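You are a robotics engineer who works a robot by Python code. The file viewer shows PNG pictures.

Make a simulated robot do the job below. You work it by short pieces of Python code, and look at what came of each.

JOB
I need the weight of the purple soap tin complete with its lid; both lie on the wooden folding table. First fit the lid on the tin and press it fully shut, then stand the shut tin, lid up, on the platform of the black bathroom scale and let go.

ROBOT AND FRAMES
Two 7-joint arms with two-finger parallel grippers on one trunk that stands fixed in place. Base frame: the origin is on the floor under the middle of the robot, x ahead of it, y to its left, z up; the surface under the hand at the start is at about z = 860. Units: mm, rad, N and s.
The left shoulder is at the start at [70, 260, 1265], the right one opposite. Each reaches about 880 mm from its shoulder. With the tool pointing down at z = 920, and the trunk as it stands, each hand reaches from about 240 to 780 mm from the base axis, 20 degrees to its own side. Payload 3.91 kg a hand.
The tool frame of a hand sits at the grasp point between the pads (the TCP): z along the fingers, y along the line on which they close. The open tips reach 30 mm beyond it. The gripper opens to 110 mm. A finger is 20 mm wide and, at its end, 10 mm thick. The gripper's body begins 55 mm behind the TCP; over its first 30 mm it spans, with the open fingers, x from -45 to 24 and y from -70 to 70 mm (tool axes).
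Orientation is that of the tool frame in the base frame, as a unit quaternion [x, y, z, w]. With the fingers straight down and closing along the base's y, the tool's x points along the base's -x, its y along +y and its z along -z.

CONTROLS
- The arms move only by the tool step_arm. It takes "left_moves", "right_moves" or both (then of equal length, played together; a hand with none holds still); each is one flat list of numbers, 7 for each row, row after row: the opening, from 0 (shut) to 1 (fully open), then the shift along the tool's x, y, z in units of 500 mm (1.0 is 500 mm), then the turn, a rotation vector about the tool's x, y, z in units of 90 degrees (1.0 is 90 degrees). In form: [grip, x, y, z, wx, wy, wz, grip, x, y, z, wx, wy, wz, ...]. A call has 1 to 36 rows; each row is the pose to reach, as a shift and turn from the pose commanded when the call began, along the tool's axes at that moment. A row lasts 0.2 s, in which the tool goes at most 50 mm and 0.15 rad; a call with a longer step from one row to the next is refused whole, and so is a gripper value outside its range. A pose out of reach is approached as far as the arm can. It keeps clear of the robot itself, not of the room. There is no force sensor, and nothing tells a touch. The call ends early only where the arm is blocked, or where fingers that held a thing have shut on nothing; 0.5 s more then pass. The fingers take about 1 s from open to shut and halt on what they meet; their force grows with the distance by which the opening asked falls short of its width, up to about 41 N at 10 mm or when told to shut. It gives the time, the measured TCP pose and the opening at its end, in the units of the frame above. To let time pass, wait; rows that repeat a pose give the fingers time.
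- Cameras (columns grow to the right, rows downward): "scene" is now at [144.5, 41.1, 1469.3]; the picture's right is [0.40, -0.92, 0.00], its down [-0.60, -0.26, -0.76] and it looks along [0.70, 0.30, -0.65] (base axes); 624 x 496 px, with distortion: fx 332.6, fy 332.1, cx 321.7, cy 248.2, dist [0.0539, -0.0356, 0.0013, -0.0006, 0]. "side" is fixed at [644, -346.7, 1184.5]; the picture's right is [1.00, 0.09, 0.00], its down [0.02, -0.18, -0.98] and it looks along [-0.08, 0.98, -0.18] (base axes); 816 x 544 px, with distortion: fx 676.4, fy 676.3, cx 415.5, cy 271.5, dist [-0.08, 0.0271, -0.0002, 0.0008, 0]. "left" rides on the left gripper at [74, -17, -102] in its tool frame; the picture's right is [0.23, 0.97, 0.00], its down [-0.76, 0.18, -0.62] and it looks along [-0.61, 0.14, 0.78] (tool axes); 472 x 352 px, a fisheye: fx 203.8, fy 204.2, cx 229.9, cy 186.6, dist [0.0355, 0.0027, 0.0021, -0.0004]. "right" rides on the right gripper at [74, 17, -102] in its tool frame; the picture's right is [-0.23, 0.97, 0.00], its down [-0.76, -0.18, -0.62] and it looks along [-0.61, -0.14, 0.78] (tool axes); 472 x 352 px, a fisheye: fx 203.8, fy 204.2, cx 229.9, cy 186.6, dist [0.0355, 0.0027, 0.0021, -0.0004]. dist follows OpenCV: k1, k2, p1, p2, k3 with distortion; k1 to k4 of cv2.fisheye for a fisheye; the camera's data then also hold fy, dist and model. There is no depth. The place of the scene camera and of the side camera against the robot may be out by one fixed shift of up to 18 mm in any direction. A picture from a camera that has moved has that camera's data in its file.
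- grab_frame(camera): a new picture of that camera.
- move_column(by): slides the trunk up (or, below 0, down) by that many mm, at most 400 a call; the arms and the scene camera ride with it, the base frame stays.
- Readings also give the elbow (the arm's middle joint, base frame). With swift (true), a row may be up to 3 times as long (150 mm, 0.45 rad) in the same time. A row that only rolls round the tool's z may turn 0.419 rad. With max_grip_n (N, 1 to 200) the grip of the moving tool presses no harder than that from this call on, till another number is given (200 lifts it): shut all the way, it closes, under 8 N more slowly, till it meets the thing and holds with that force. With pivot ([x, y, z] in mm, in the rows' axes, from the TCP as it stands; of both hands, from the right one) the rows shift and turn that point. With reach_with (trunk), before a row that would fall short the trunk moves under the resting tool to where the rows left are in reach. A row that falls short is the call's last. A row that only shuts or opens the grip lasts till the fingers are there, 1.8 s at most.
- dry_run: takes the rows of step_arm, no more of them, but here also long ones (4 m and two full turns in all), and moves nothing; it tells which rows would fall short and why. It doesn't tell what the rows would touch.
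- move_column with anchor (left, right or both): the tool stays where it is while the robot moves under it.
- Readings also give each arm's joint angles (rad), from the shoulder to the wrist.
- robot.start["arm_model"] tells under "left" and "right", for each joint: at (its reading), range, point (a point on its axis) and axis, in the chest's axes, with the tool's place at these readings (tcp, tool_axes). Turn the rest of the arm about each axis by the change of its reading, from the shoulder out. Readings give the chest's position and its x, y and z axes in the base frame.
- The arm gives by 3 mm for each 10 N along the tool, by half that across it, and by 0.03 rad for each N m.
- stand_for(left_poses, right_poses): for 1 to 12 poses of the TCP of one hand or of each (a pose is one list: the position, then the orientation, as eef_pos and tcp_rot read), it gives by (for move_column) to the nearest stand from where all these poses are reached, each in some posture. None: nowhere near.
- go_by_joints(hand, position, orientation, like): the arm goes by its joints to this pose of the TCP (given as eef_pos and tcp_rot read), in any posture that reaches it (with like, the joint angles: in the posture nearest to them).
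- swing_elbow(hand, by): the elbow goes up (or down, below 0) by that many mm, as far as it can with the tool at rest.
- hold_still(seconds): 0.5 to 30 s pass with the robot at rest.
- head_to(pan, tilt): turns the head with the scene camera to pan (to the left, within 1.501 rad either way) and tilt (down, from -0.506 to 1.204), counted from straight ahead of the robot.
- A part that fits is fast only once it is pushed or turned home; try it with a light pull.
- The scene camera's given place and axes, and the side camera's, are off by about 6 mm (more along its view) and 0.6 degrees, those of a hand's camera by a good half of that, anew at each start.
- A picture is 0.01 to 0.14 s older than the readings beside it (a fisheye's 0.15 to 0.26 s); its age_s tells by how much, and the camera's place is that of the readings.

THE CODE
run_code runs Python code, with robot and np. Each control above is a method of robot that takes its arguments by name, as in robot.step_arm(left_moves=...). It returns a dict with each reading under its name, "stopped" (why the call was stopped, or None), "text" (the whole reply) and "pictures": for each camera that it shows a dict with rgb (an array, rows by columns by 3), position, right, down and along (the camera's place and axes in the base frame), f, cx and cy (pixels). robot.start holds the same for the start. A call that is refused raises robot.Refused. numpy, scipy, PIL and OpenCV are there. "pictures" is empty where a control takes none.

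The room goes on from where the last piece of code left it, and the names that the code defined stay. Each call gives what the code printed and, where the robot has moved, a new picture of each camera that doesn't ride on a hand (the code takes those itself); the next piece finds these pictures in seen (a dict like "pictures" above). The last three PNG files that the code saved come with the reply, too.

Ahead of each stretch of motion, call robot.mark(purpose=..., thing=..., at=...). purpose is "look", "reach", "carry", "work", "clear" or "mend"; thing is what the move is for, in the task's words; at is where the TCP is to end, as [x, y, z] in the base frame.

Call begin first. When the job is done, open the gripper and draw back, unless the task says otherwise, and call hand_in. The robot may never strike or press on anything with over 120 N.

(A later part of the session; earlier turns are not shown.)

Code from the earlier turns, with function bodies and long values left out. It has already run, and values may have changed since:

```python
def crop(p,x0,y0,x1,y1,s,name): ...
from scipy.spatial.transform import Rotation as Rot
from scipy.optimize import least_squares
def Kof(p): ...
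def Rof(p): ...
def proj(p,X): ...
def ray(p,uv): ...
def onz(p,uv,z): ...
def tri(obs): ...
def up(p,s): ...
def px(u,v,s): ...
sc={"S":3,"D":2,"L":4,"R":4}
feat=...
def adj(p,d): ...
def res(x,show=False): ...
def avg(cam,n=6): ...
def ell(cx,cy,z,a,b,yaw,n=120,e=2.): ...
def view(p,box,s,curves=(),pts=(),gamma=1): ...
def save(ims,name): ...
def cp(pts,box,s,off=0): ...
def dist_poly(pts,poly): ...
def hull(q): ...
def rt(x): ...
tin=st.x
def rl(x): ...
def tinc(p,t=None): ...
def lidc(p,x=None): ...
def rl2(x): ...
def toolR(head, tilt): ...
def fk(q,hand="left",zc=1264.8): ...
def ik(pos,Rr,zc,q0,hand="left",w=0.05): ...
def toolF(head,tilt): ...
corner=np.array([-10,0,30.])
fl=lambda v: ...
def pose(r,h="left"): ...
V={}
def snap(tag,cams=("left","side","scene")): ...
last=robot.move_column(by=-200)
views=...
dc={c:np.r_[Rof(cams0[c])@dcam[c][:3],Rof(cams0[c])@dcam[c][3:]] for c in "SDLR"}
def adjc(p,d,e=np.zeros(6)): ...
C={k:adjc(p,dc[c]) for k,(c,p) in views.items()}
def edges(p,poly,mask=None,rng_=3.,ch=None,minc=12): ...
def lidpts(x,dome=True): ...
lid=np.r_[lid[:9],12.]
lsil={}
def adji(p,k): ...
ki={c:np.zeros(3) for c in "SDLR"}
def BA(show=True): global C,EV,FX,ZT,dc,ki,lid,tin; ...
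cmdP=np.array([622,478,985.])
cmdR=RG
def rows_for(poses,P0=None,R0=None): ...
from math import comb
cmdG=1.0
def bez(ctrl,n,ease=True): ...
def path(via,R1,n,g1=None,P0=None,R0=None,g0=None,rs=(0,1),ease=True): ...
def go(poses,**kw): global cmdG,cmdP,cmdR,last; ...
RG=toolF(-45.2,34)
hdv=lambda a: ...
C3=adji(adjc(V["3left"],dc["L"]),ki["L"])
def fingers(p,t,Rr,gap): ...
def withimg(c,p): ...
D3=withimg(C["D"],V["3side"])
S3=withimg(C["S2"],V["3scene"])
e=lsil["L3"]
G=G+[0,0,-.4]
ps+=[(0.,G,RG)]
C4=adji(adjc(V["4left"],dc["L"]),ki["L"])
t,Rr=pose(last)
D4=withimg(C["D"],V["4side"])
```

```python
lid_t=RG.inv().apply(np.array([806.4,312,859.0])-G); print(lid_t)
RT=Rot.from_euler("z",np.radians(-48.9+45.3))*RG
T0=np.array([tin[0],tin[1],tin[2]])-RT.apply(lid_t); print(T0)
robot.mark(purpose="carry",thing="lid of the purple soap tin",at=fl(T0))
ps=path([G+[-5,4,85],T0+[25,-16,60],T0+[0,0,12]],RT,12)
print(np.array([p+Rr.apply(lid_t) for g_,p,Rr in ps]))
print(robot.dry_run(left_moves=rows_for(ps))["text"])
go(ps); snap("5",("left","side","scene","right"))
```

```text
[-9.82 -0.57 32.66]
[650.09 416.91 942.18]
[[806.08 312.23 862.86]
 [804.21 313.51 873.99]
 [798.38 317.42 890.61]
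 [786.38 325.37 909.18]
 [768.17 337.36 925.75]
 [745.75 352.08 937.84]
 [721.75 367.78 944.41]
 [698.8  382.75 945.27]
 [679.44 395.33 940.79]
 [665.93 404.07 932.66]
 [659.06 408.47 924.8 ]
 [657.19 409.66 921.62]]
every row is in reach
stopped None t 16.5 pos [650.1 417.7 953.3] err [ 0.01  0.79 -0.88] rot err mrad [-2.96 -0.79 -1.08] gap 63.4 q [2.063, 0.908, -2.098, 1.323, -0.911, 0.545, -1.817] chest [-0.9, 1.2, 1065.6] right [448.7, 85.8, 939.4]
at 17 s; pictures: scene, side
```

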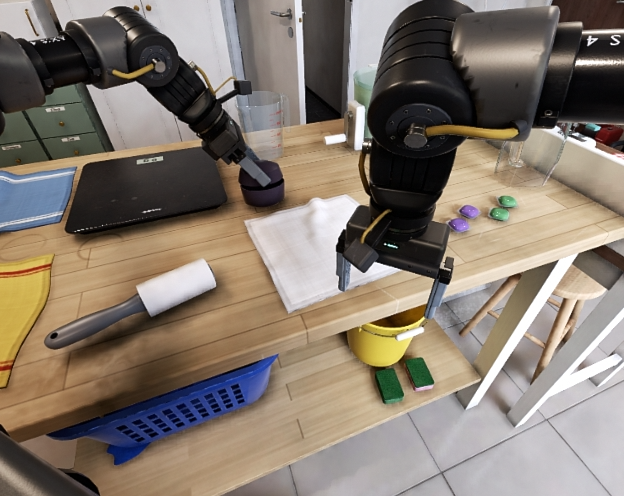

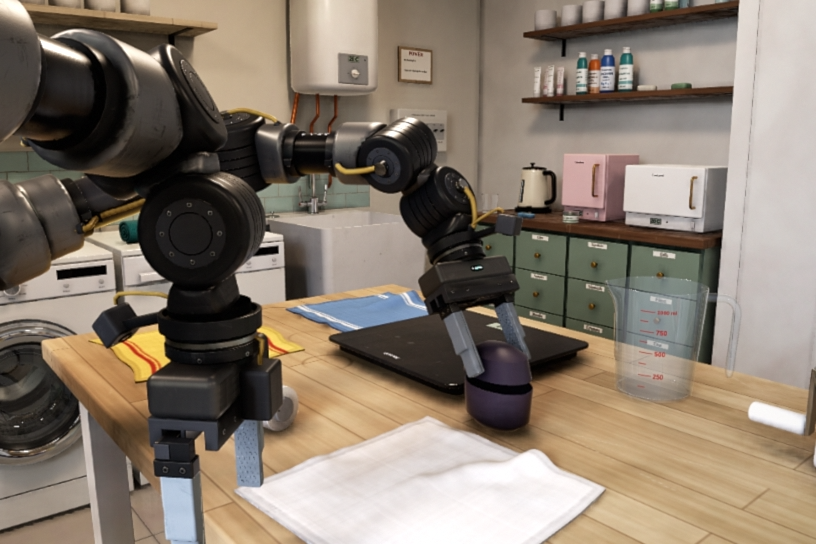

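```python
BA(False)
LD=np.array([0,0,0,lid[3],lid[4],0,lid[6]-lid[2],lid[7],lid[8],lid[9]]); print(LD)
def lidw(x,pts): return Rot.from_euler("ZYX",x[3:6]).apply(pts)+x[:3]
def lidc6(p,x): return [proj(p,lidw(x,ell(*LD[:6]))),proj(p,lidw(x,ell(0,0,LD[6],LD[7],LD[8],0)))]
x5=np.r_[cmdP+cmdR.apply(lid_t),np.radians(-48.9),0,0]
def camset(tag):
    o={"D":withimg(C["D"],V[tag+"side"]),"S":withimg(C["S2"],V[tag+"scene"]),"L":adji(adjc(V[tag+"left"],dc["L"]),ki["L"])}
    if tag+"right" in V: o["R"]=withimg(C["R2"],V[tag+"right"])
    return o
def show(tag,x,n1="a.png",n2="b.png"):
    c=camset(tag); B={"D":((452,330,548,440),8),"S":((232,152,294,212),12),"R":((405,192,472,282),8)}
    save([view(c[k],*B[k],gamma=.5) for k in B if k in c],n1)
    save([view(c[k],*B[k],lidc6(c[k],x)+tinc(c[k])[:1],gamma=.5) for k in B if k in c],n2)
    return c
c5=show("5",x5)
save([view(C4,(130,70,330,240),4,gamma=.6),view(c5["L"],(130,70,330,240),4,lidc6(c5["L"],x5)+tinc(c5["L"])[:1],gamma=.6)],"c.png")
```

```text
S [ -4.91   3.81  -5.72 -10.11  -5.27  -0.88] [-0.56 -0.08 -0.1 ]
D [-13.04   1.73   0.8   -5.75  -6.56  -3.1 ] [ 0.43  0.1  -0.08]
L [ -0.56   1.79   0.14  -0.64  -8.96 -10.02] [ 0.09 -0.21 -0.18]
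R [ 0.87  0.17  5.55 -0.41 -3.01  0.59] [-0.08 -0.05  0.  ]
S [ 0.17  0.17 -0.07  0.11  0.07  0.37]
D [-0.02 -0.01 -0.01 -0.03  0.07  0.03]
L [ 0.84  0.28  0.42 -0.55 -1.81 -2.25]
R [-0.3  -0.19  0.24  0.12 -0.06 -0.17]
L1 [-2.61 -1.46  0.23 -4.26  5.83  6.61]
L2 [ 0.97 -0.33  0.52  0.96 -2.9  -2.21]
S2 [-0.18 -0.11  0.08 -0.08  0.09 -0.15]
R2 [ 0.02 -0.13 -0.28 -0.95  0.56 -0.41]
L3 [-0.04  0.38  0.11  1.06 -0.35 -1.22]
ZT 858.7862430261166 tin [657.11 409.62 909.54  46.08  32.19  -0.85   1.42] -48.86726446803529 lid [805.71 311.67 859.02  46.08  32.39  -0.8  883.13  39.78  27.7   13.88] -45.76188742929866
sd zt 0.7758156218429879 tin [0.62 0.61 0.69 0.16 0.13 0.01] lid [0.78 0.69 0.8  0.18 0.17 0.01]
[ 0.    0.    0.   46.08 32.39  0.   24.11 39.78 27.7  13.88]
at 17 s; pictures: c.png
```

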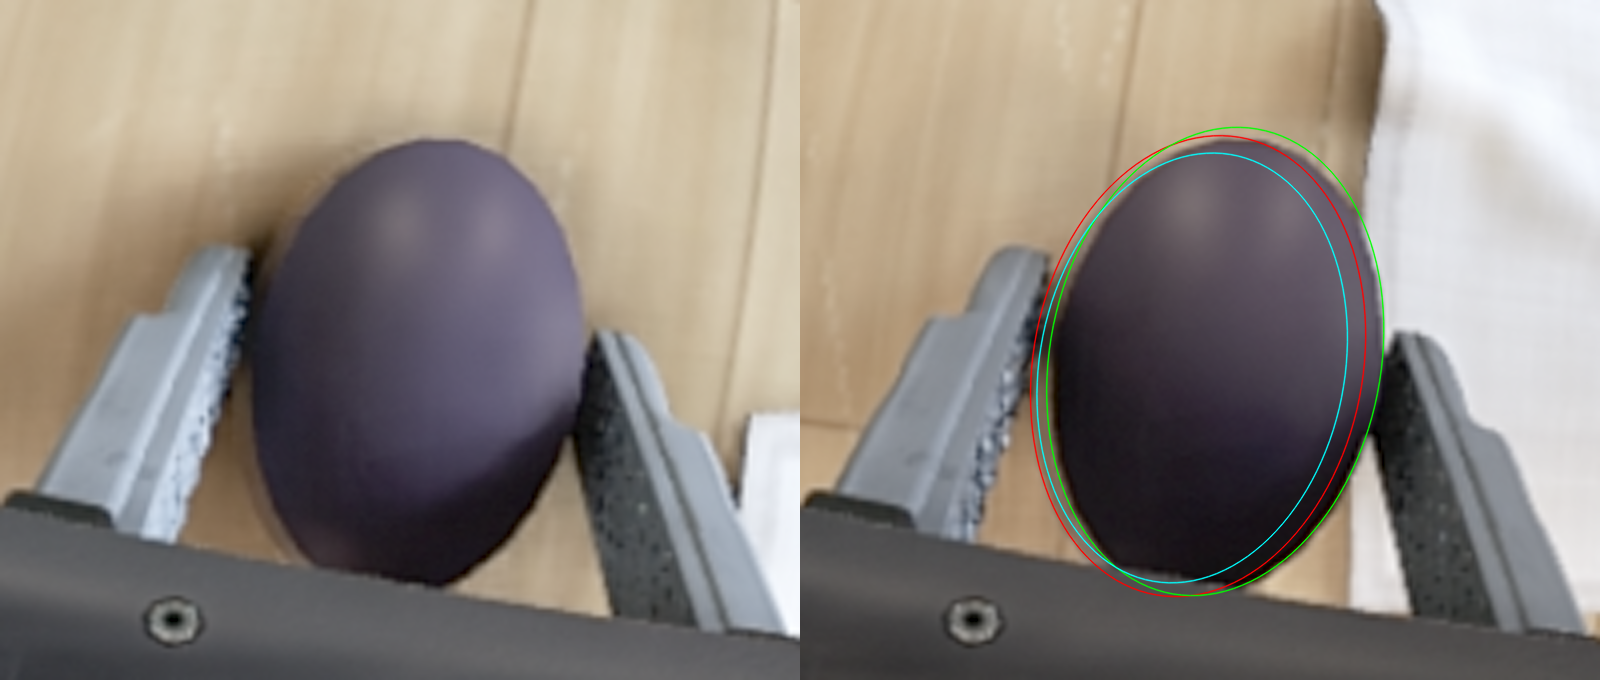

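View /workdir/runs/start0/a.png

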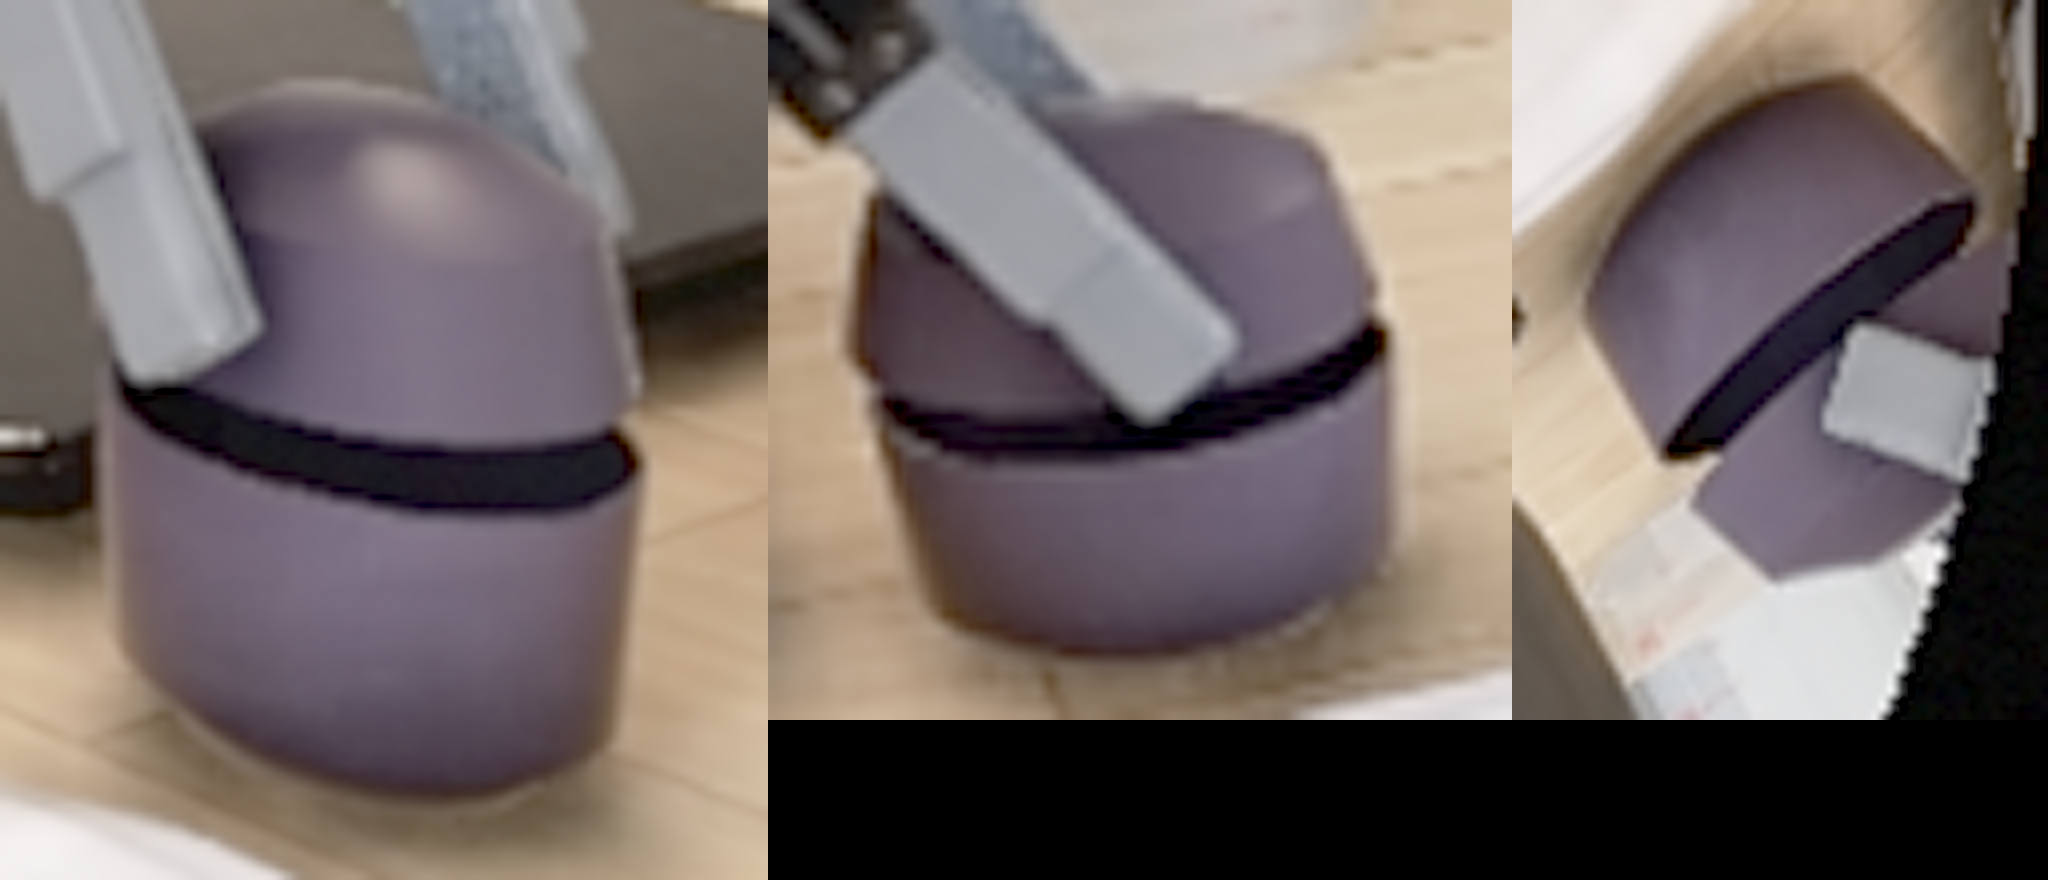

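View /workdir/runs/start0/b.png

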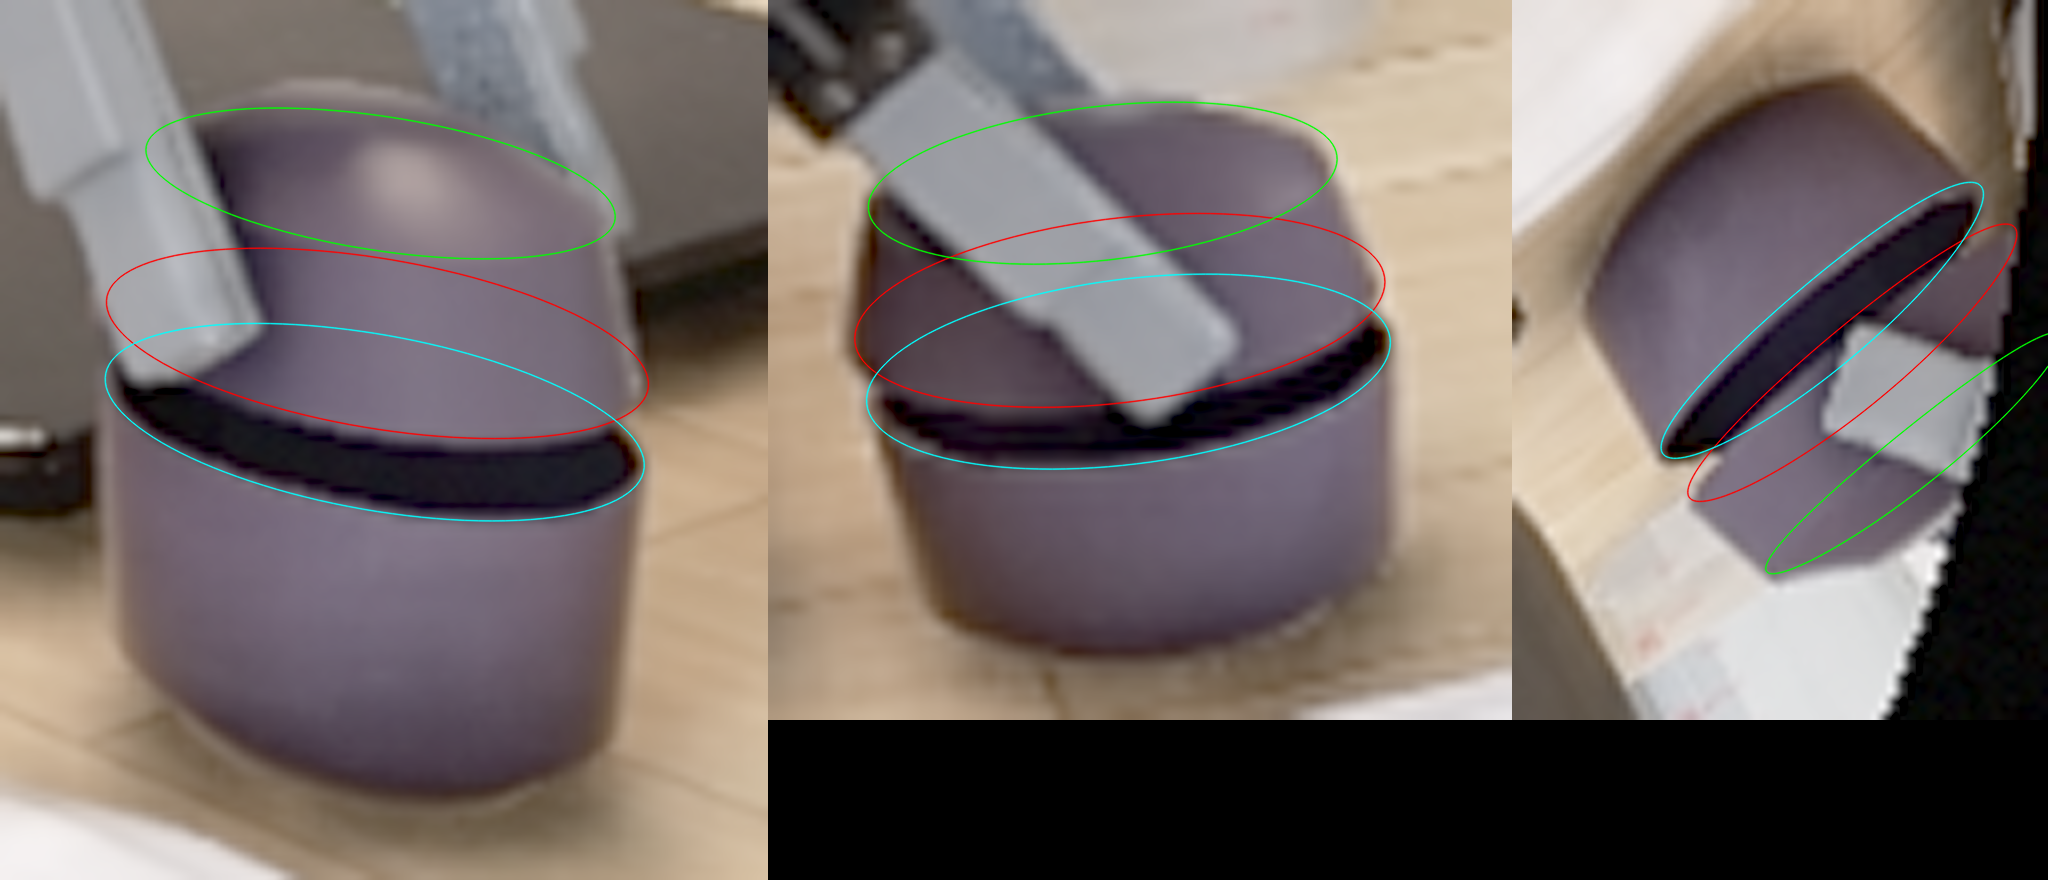

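```python
LP0=lidpts(LD)
def inbox(q,boxes,org,s,off=0):
    u=(q-np.array(org)+.5)*s-.5+[off,0]
    return any(b[0]<=u[0]<=b[2] and b[1]<=u[1]<=b[3] for b in boxes)
x=x5+[-1.3,1.1,-1.4,0,0,0]
ob={}
for it in range(2):
    H={k:hull(proj(c5[k],lidw(x,LP0))) for k in c5}
    neg=(-.4,-.3,-.3)
    ob["D"]=np.vstack([edges(c5["D"],H["D"],lambda q,n:inbox(q,[(215,385,610,470),(215,60,420,135)],(452,330),8),2,neg,6),cp([(603,222),(640,385)],(452,330),8)])
    ob["S"]=np.vstack([edges(c5["S"],H["S"],lambda q,n:inbox(q,[(890,380,1085,430),(1250,320,1355,400)],(232,152),12,768),1.5,neg,4),edges(c5["S"],H["S"],lambda q,n:inbox(q,[(830,215,890,365),(1190,80,1400,285)],(232,152),12,768),1.8)])
    ob["L"]=edges(c5["L"],H["L"],lambda q,n:inbox(q,[(1190,100,1400,320),(1280,460,1400,575)],(130,70),4,800),3)
    def f(y):
        r=[]
        for k in ob:
            cam=c5[k] if k!="L" else adj(c5[k],np.r_[y[6:9],0,0,0])
            r+=list(dist_poly(ob[k],hull(proj(cam,lidw(y,LP0))))/.3)
        return np.r_[r,y[6:9]/1.,y[4:6]/.02]
    s=least_squares(f,np.r_[x,0,0,0],x_scale="jac",loss="soft_l1"); x=s.x[:6]
    print("offset",x[:3]-tin[:3],"ang",np.degrees(x[3:]),np.degrees(tin[5]),s.x[6:],s.fun.std()*.3,{k:len(v) for k,v in ob.items()})
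x5f=x
B={"D":((452,330,548,440),8),"S":((232,152,294,212),12),"R":((405,192,472,282),6)}
save([view(c5[k],*B[k],lidc6(c5[k],x)+tinc(c5[k])[:1],[ob[k]] if k in ob else [],gamma=.5) for k in B],"fit5.png")
```

```text
offset [-1.47  0.94 11.36] ang [-48.76   0.69   0.19] -48.86726446803529 [-0.1   0.61  1.51] 0.2130000006545754 {'D': 38, 'S': 32, 'L': 53}
offset [-1.59  0.87 11.4 ] ang [-48.25   0.79   0.16] -48.86726446803529 [-0.15  0.88  2.17] 0.4156456282804849 {'D': 38, 'S': 34, 'L': 55}
at 17 s; pictures: fit5.png
```

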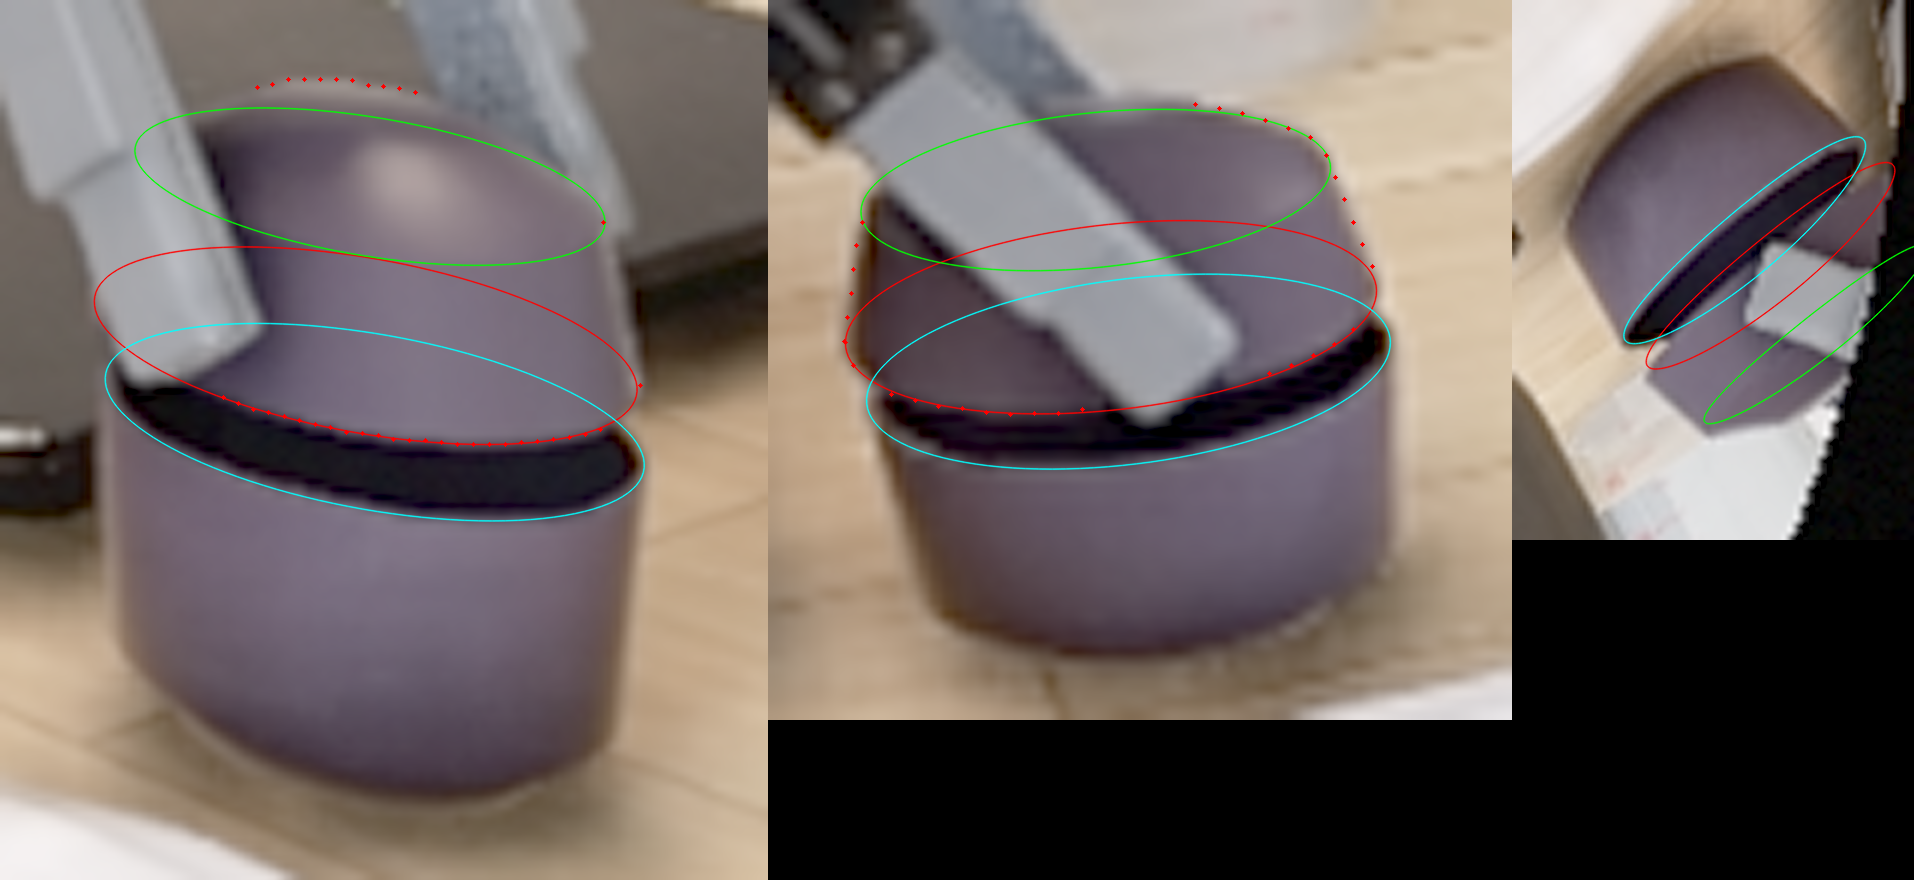

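```python
T1=cmdP+[1.5,-.9,-11.3]
robot.mark(purpose="carry",thing="lid of the purple soap tin",at=fl(T1))
go(path([T1+[0,0,6],T1+[0,0,-.5]],RT,5)); snap("6",("left","side","scene","right"))
x6=np.r_[tin[:3],tin[5],0,0]
c6=show("6",x6,"s6a.png","s6b.png")
```

```text
stopped None t 17.9 pos [651.4 417.  943.4] err [-0.19  0.99  1.02] rot err mrad [-2.26 -5.3  -1.81] gap 63.4 q [2.039, 0.908, -2.093, 1.325, -0.892, 0.532, -1.815] chest [-1.1, 0.9, 1065.7] right [448.5, 85.6, 939.5]
at 18 s; pictures: scene, side
```

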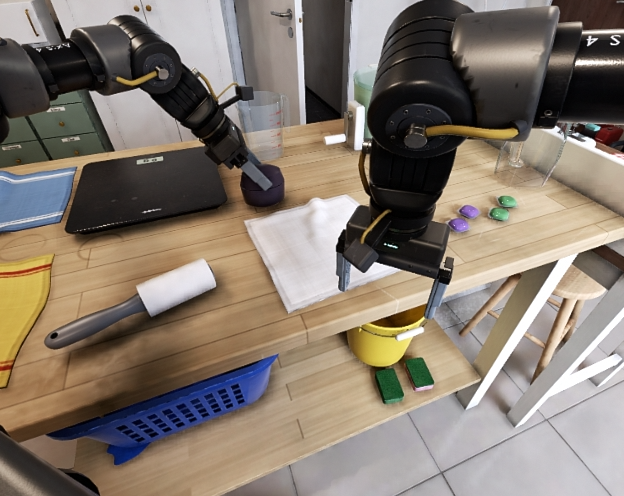

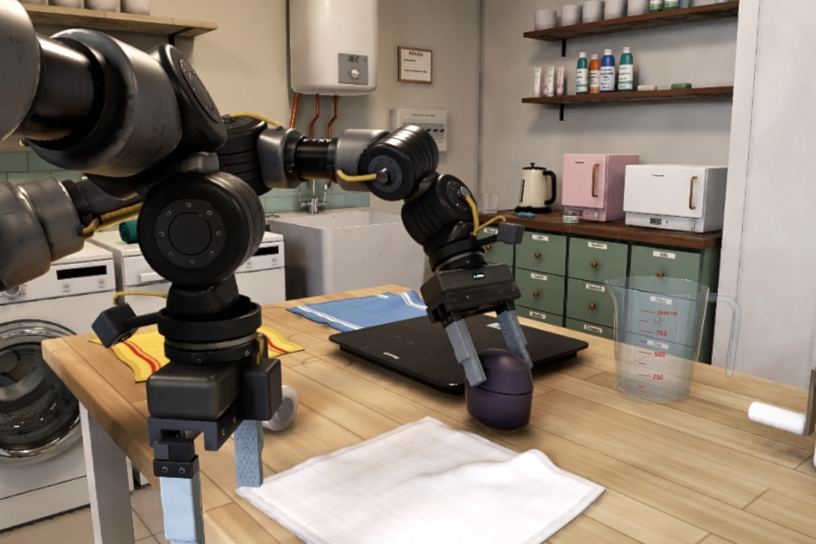

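View /workdir/runs/start0/s6a.png

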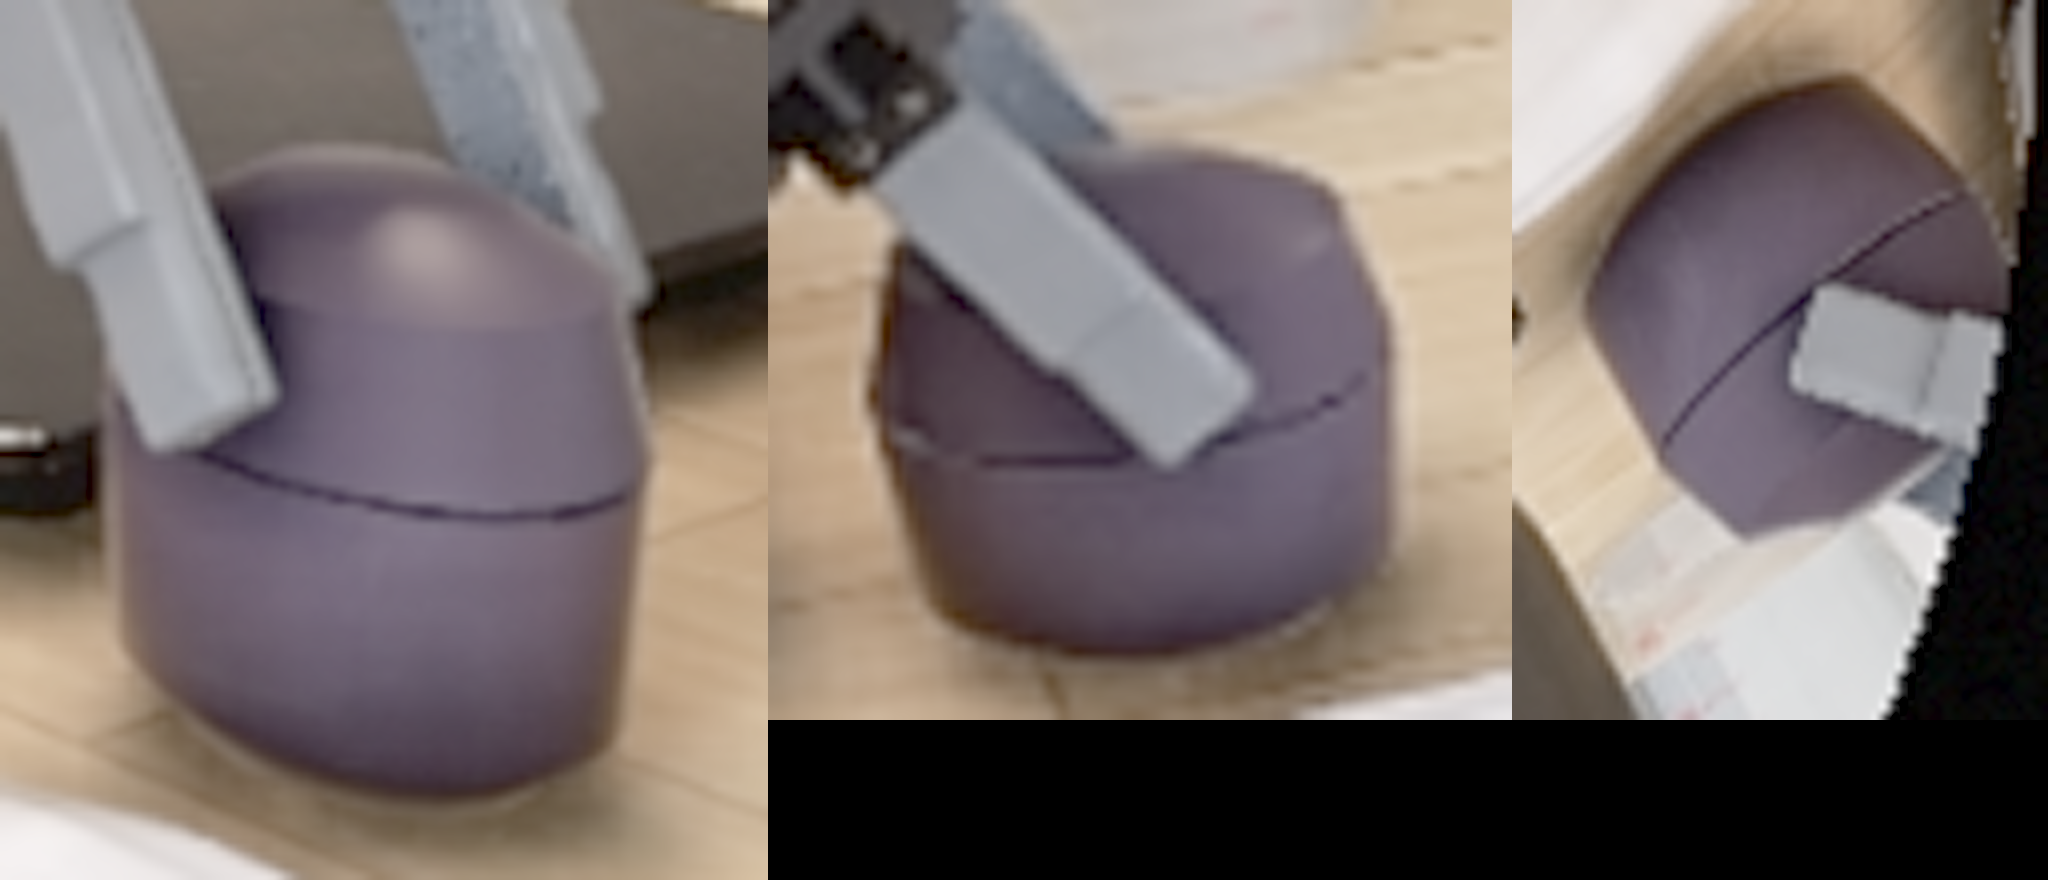

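View /workdir/runs/start0/s6b.png

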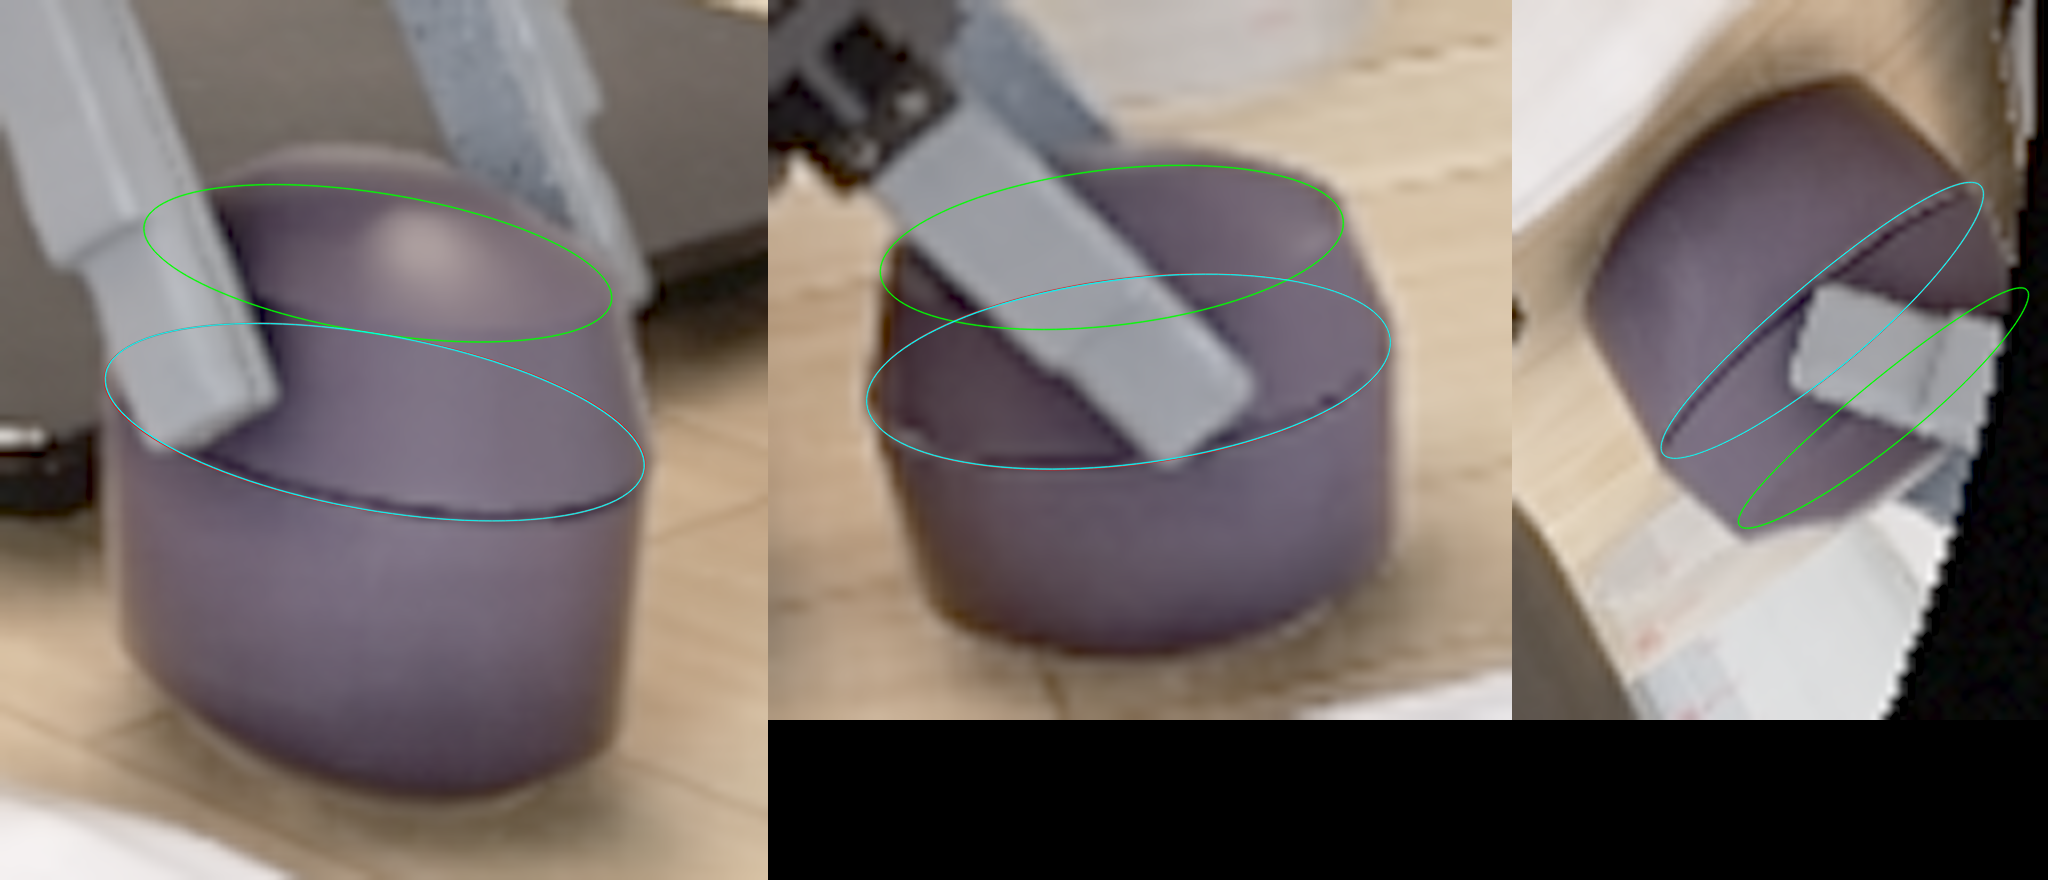

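```python
Tset=cmdP.copy()
Tp=Tset+[-.4,0,-8.3]+.8*hdv(-48.9)
robot.mark(purpose="work",thing="lid of the purple soap tin",at=fl(Tp))
go(path([Tp],RT,5),max_grip_n=41); snap("7",("left","side","scene","right"))
c7=camset("7")
save([view(c7[k],*B[k],gamma=.5) for k in B],"s7a.png")
save([view(c7[k],*B[k],lidc6(c7[k],x6),gamma=.5) for k in B],"s7b.png")
save([view(c6["L"],(130,70,330,240),4,gamma=.6),view(c7["L"],(130,70,330,240),4,gamma=.6)],"s7c.png")
```

```text
stopped None t 19.0 pos [651.3 416.  942.2] err [-0.42  0.6   8.12] rot err mrad [-1.31 -7.83 -1.03] gap 63.3 q [2.032, 0.909, -2.091, 1.325, -0.887, 0.529, -1.815] chest [-1.4, -0.2, 1065.4] right [446.9, 84.2, 939.3]
at 19 s; pictures: scene, side, s7a.png, s7b.png, s7c.png
```

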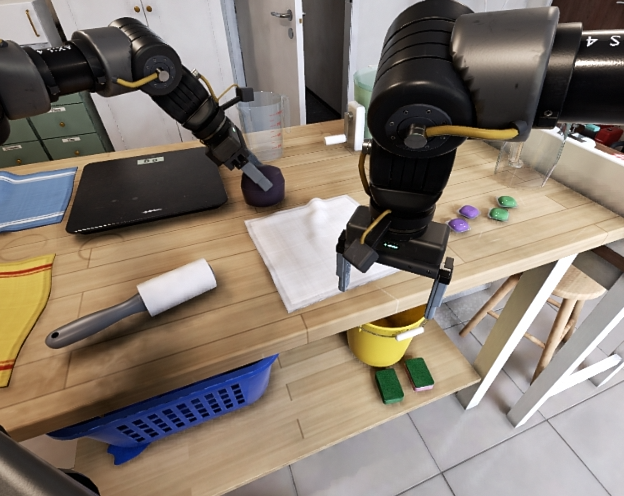

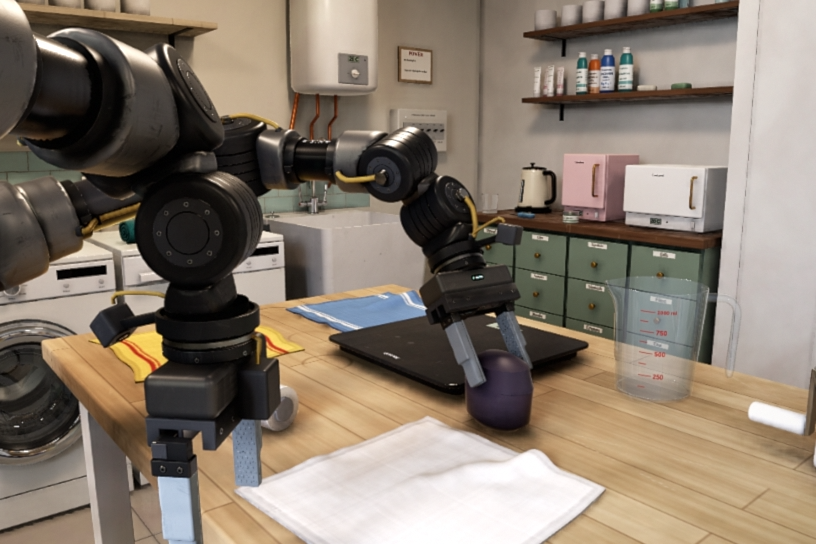

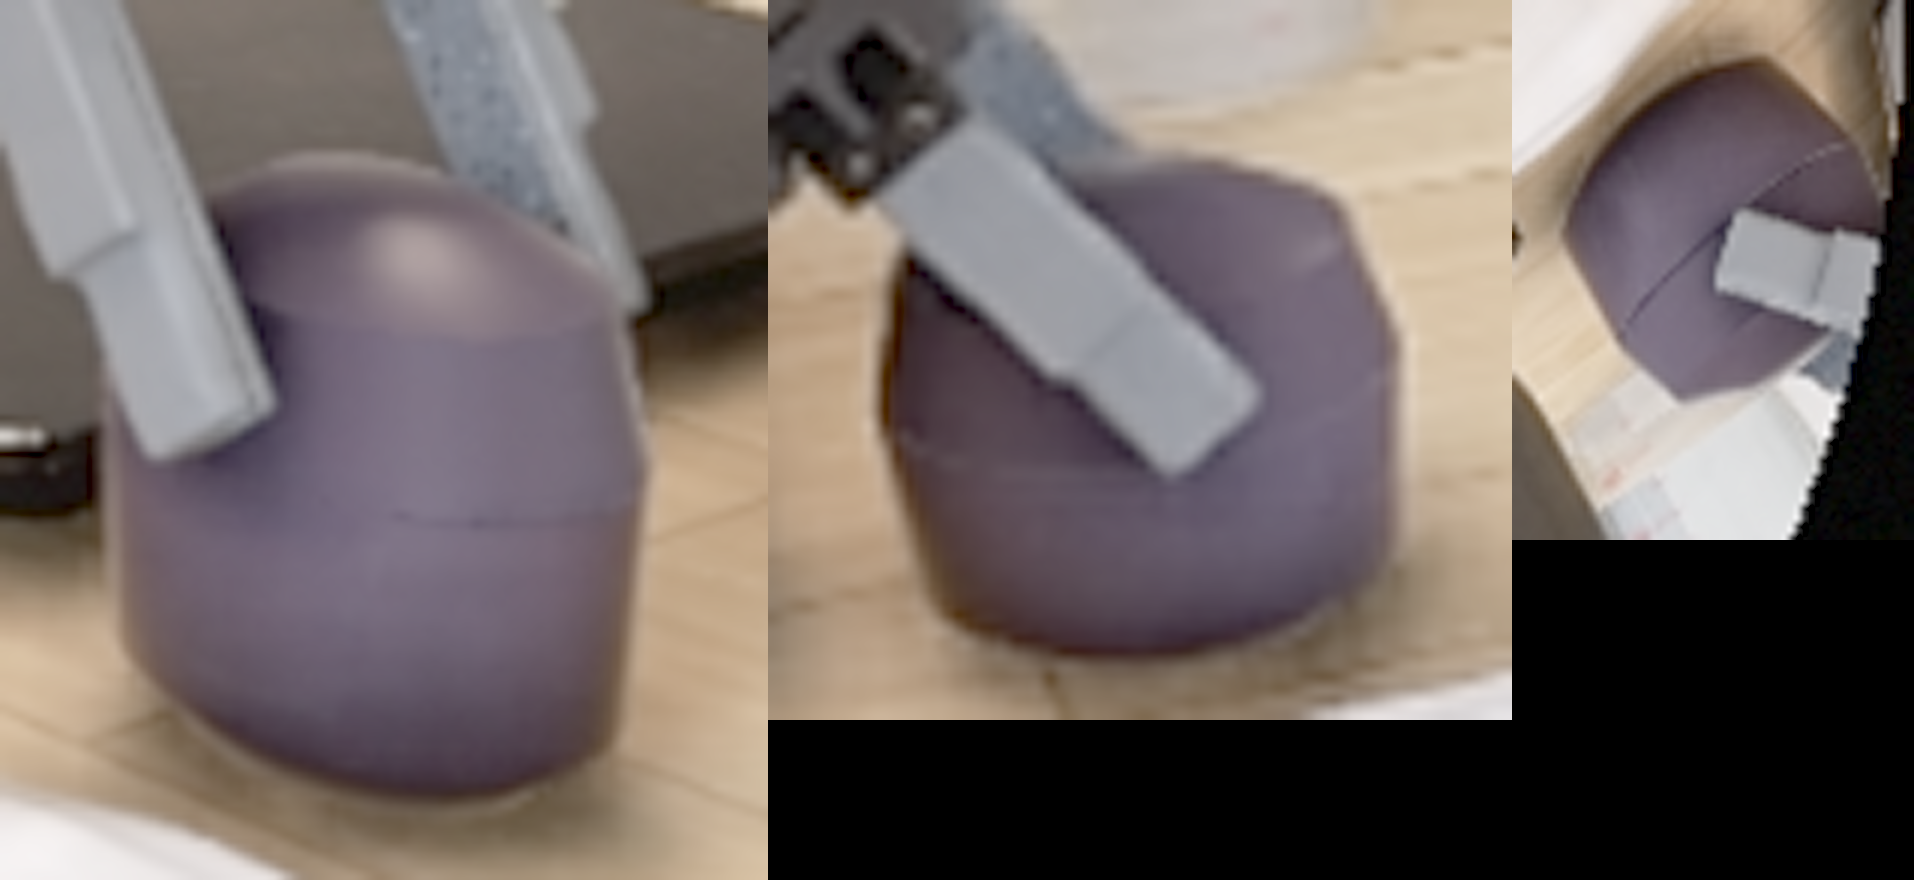

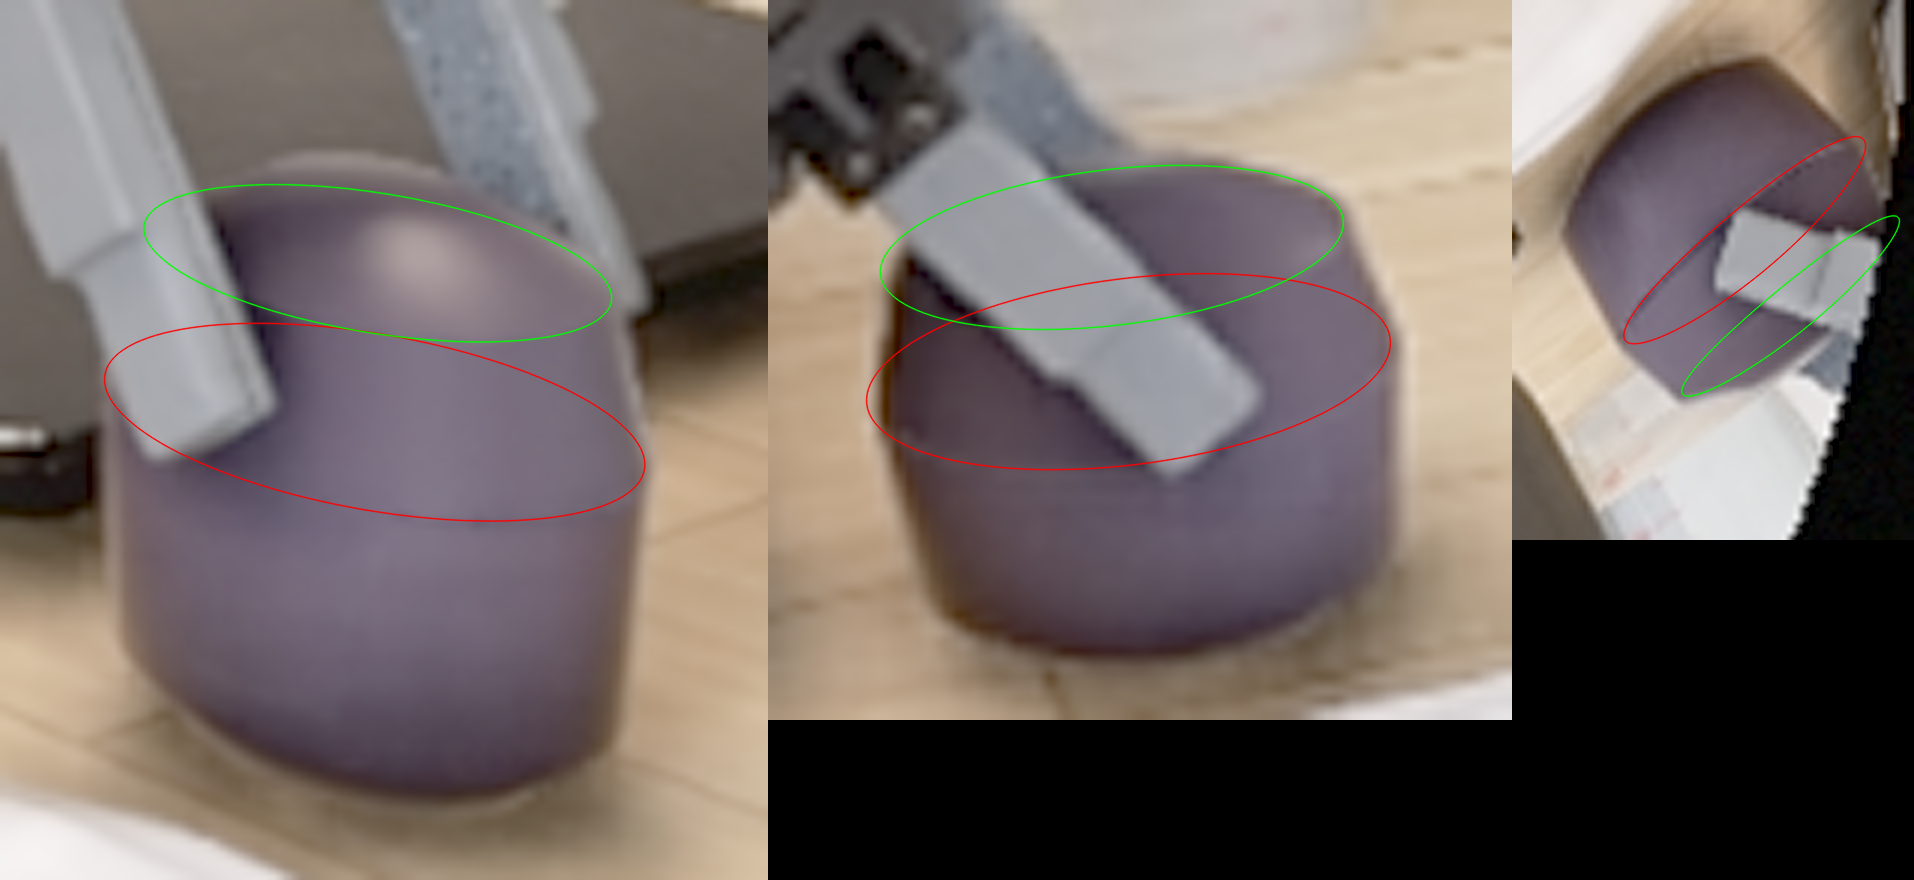

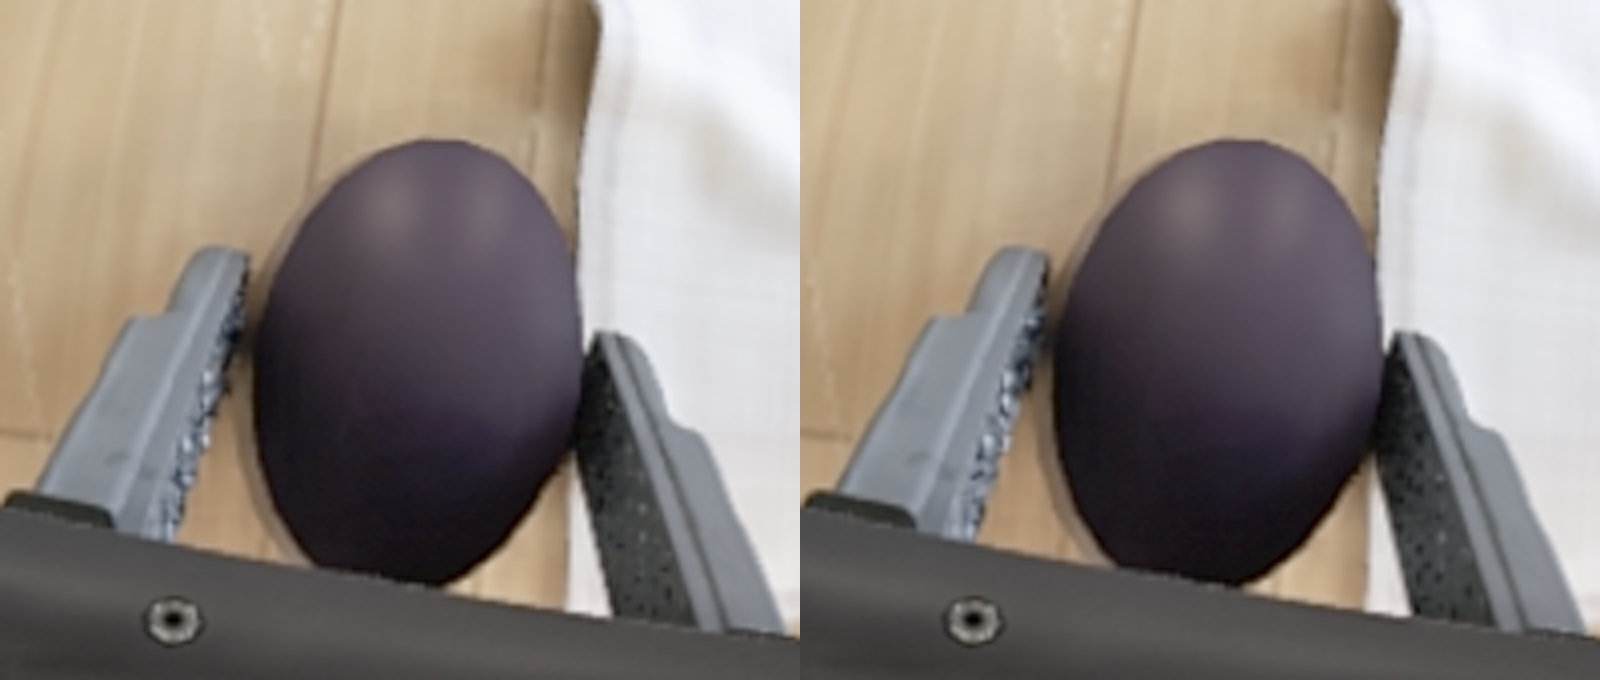

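```python
Tu=Tset+[0,0,7.5]
robot.mark(purpose="work",thing="lid of the purple soap tin",at=fl(Tu))
go(path([Tset,Tu],RT,5)); snap("8",("left","side","scene","right"))
c8=camset("8")
save([view(c8[k],*B[k],gamma=.5) for k in B],"s8a.png")
save([view(c8[k],*B[k],lidc6(c8[k],x6),gamma=.5) for k in B],"s8b.png")
```

```text
stopped None t 20.3 pos [652.3 415.8 950.1] err [ 0.71 -0.21  0.22] rot err mrad [ 2.88  1.4  -1.45] gap 63.7 q [2.051, 0.897, -2.093, 1.312, -0.911, 0.543, -1.817] chest [0.8, 1.2, 1065.0] right [448.4, 84.4, 939.0]
at 20 s; pictures: scene, side, s8a.png, s8b.png
```

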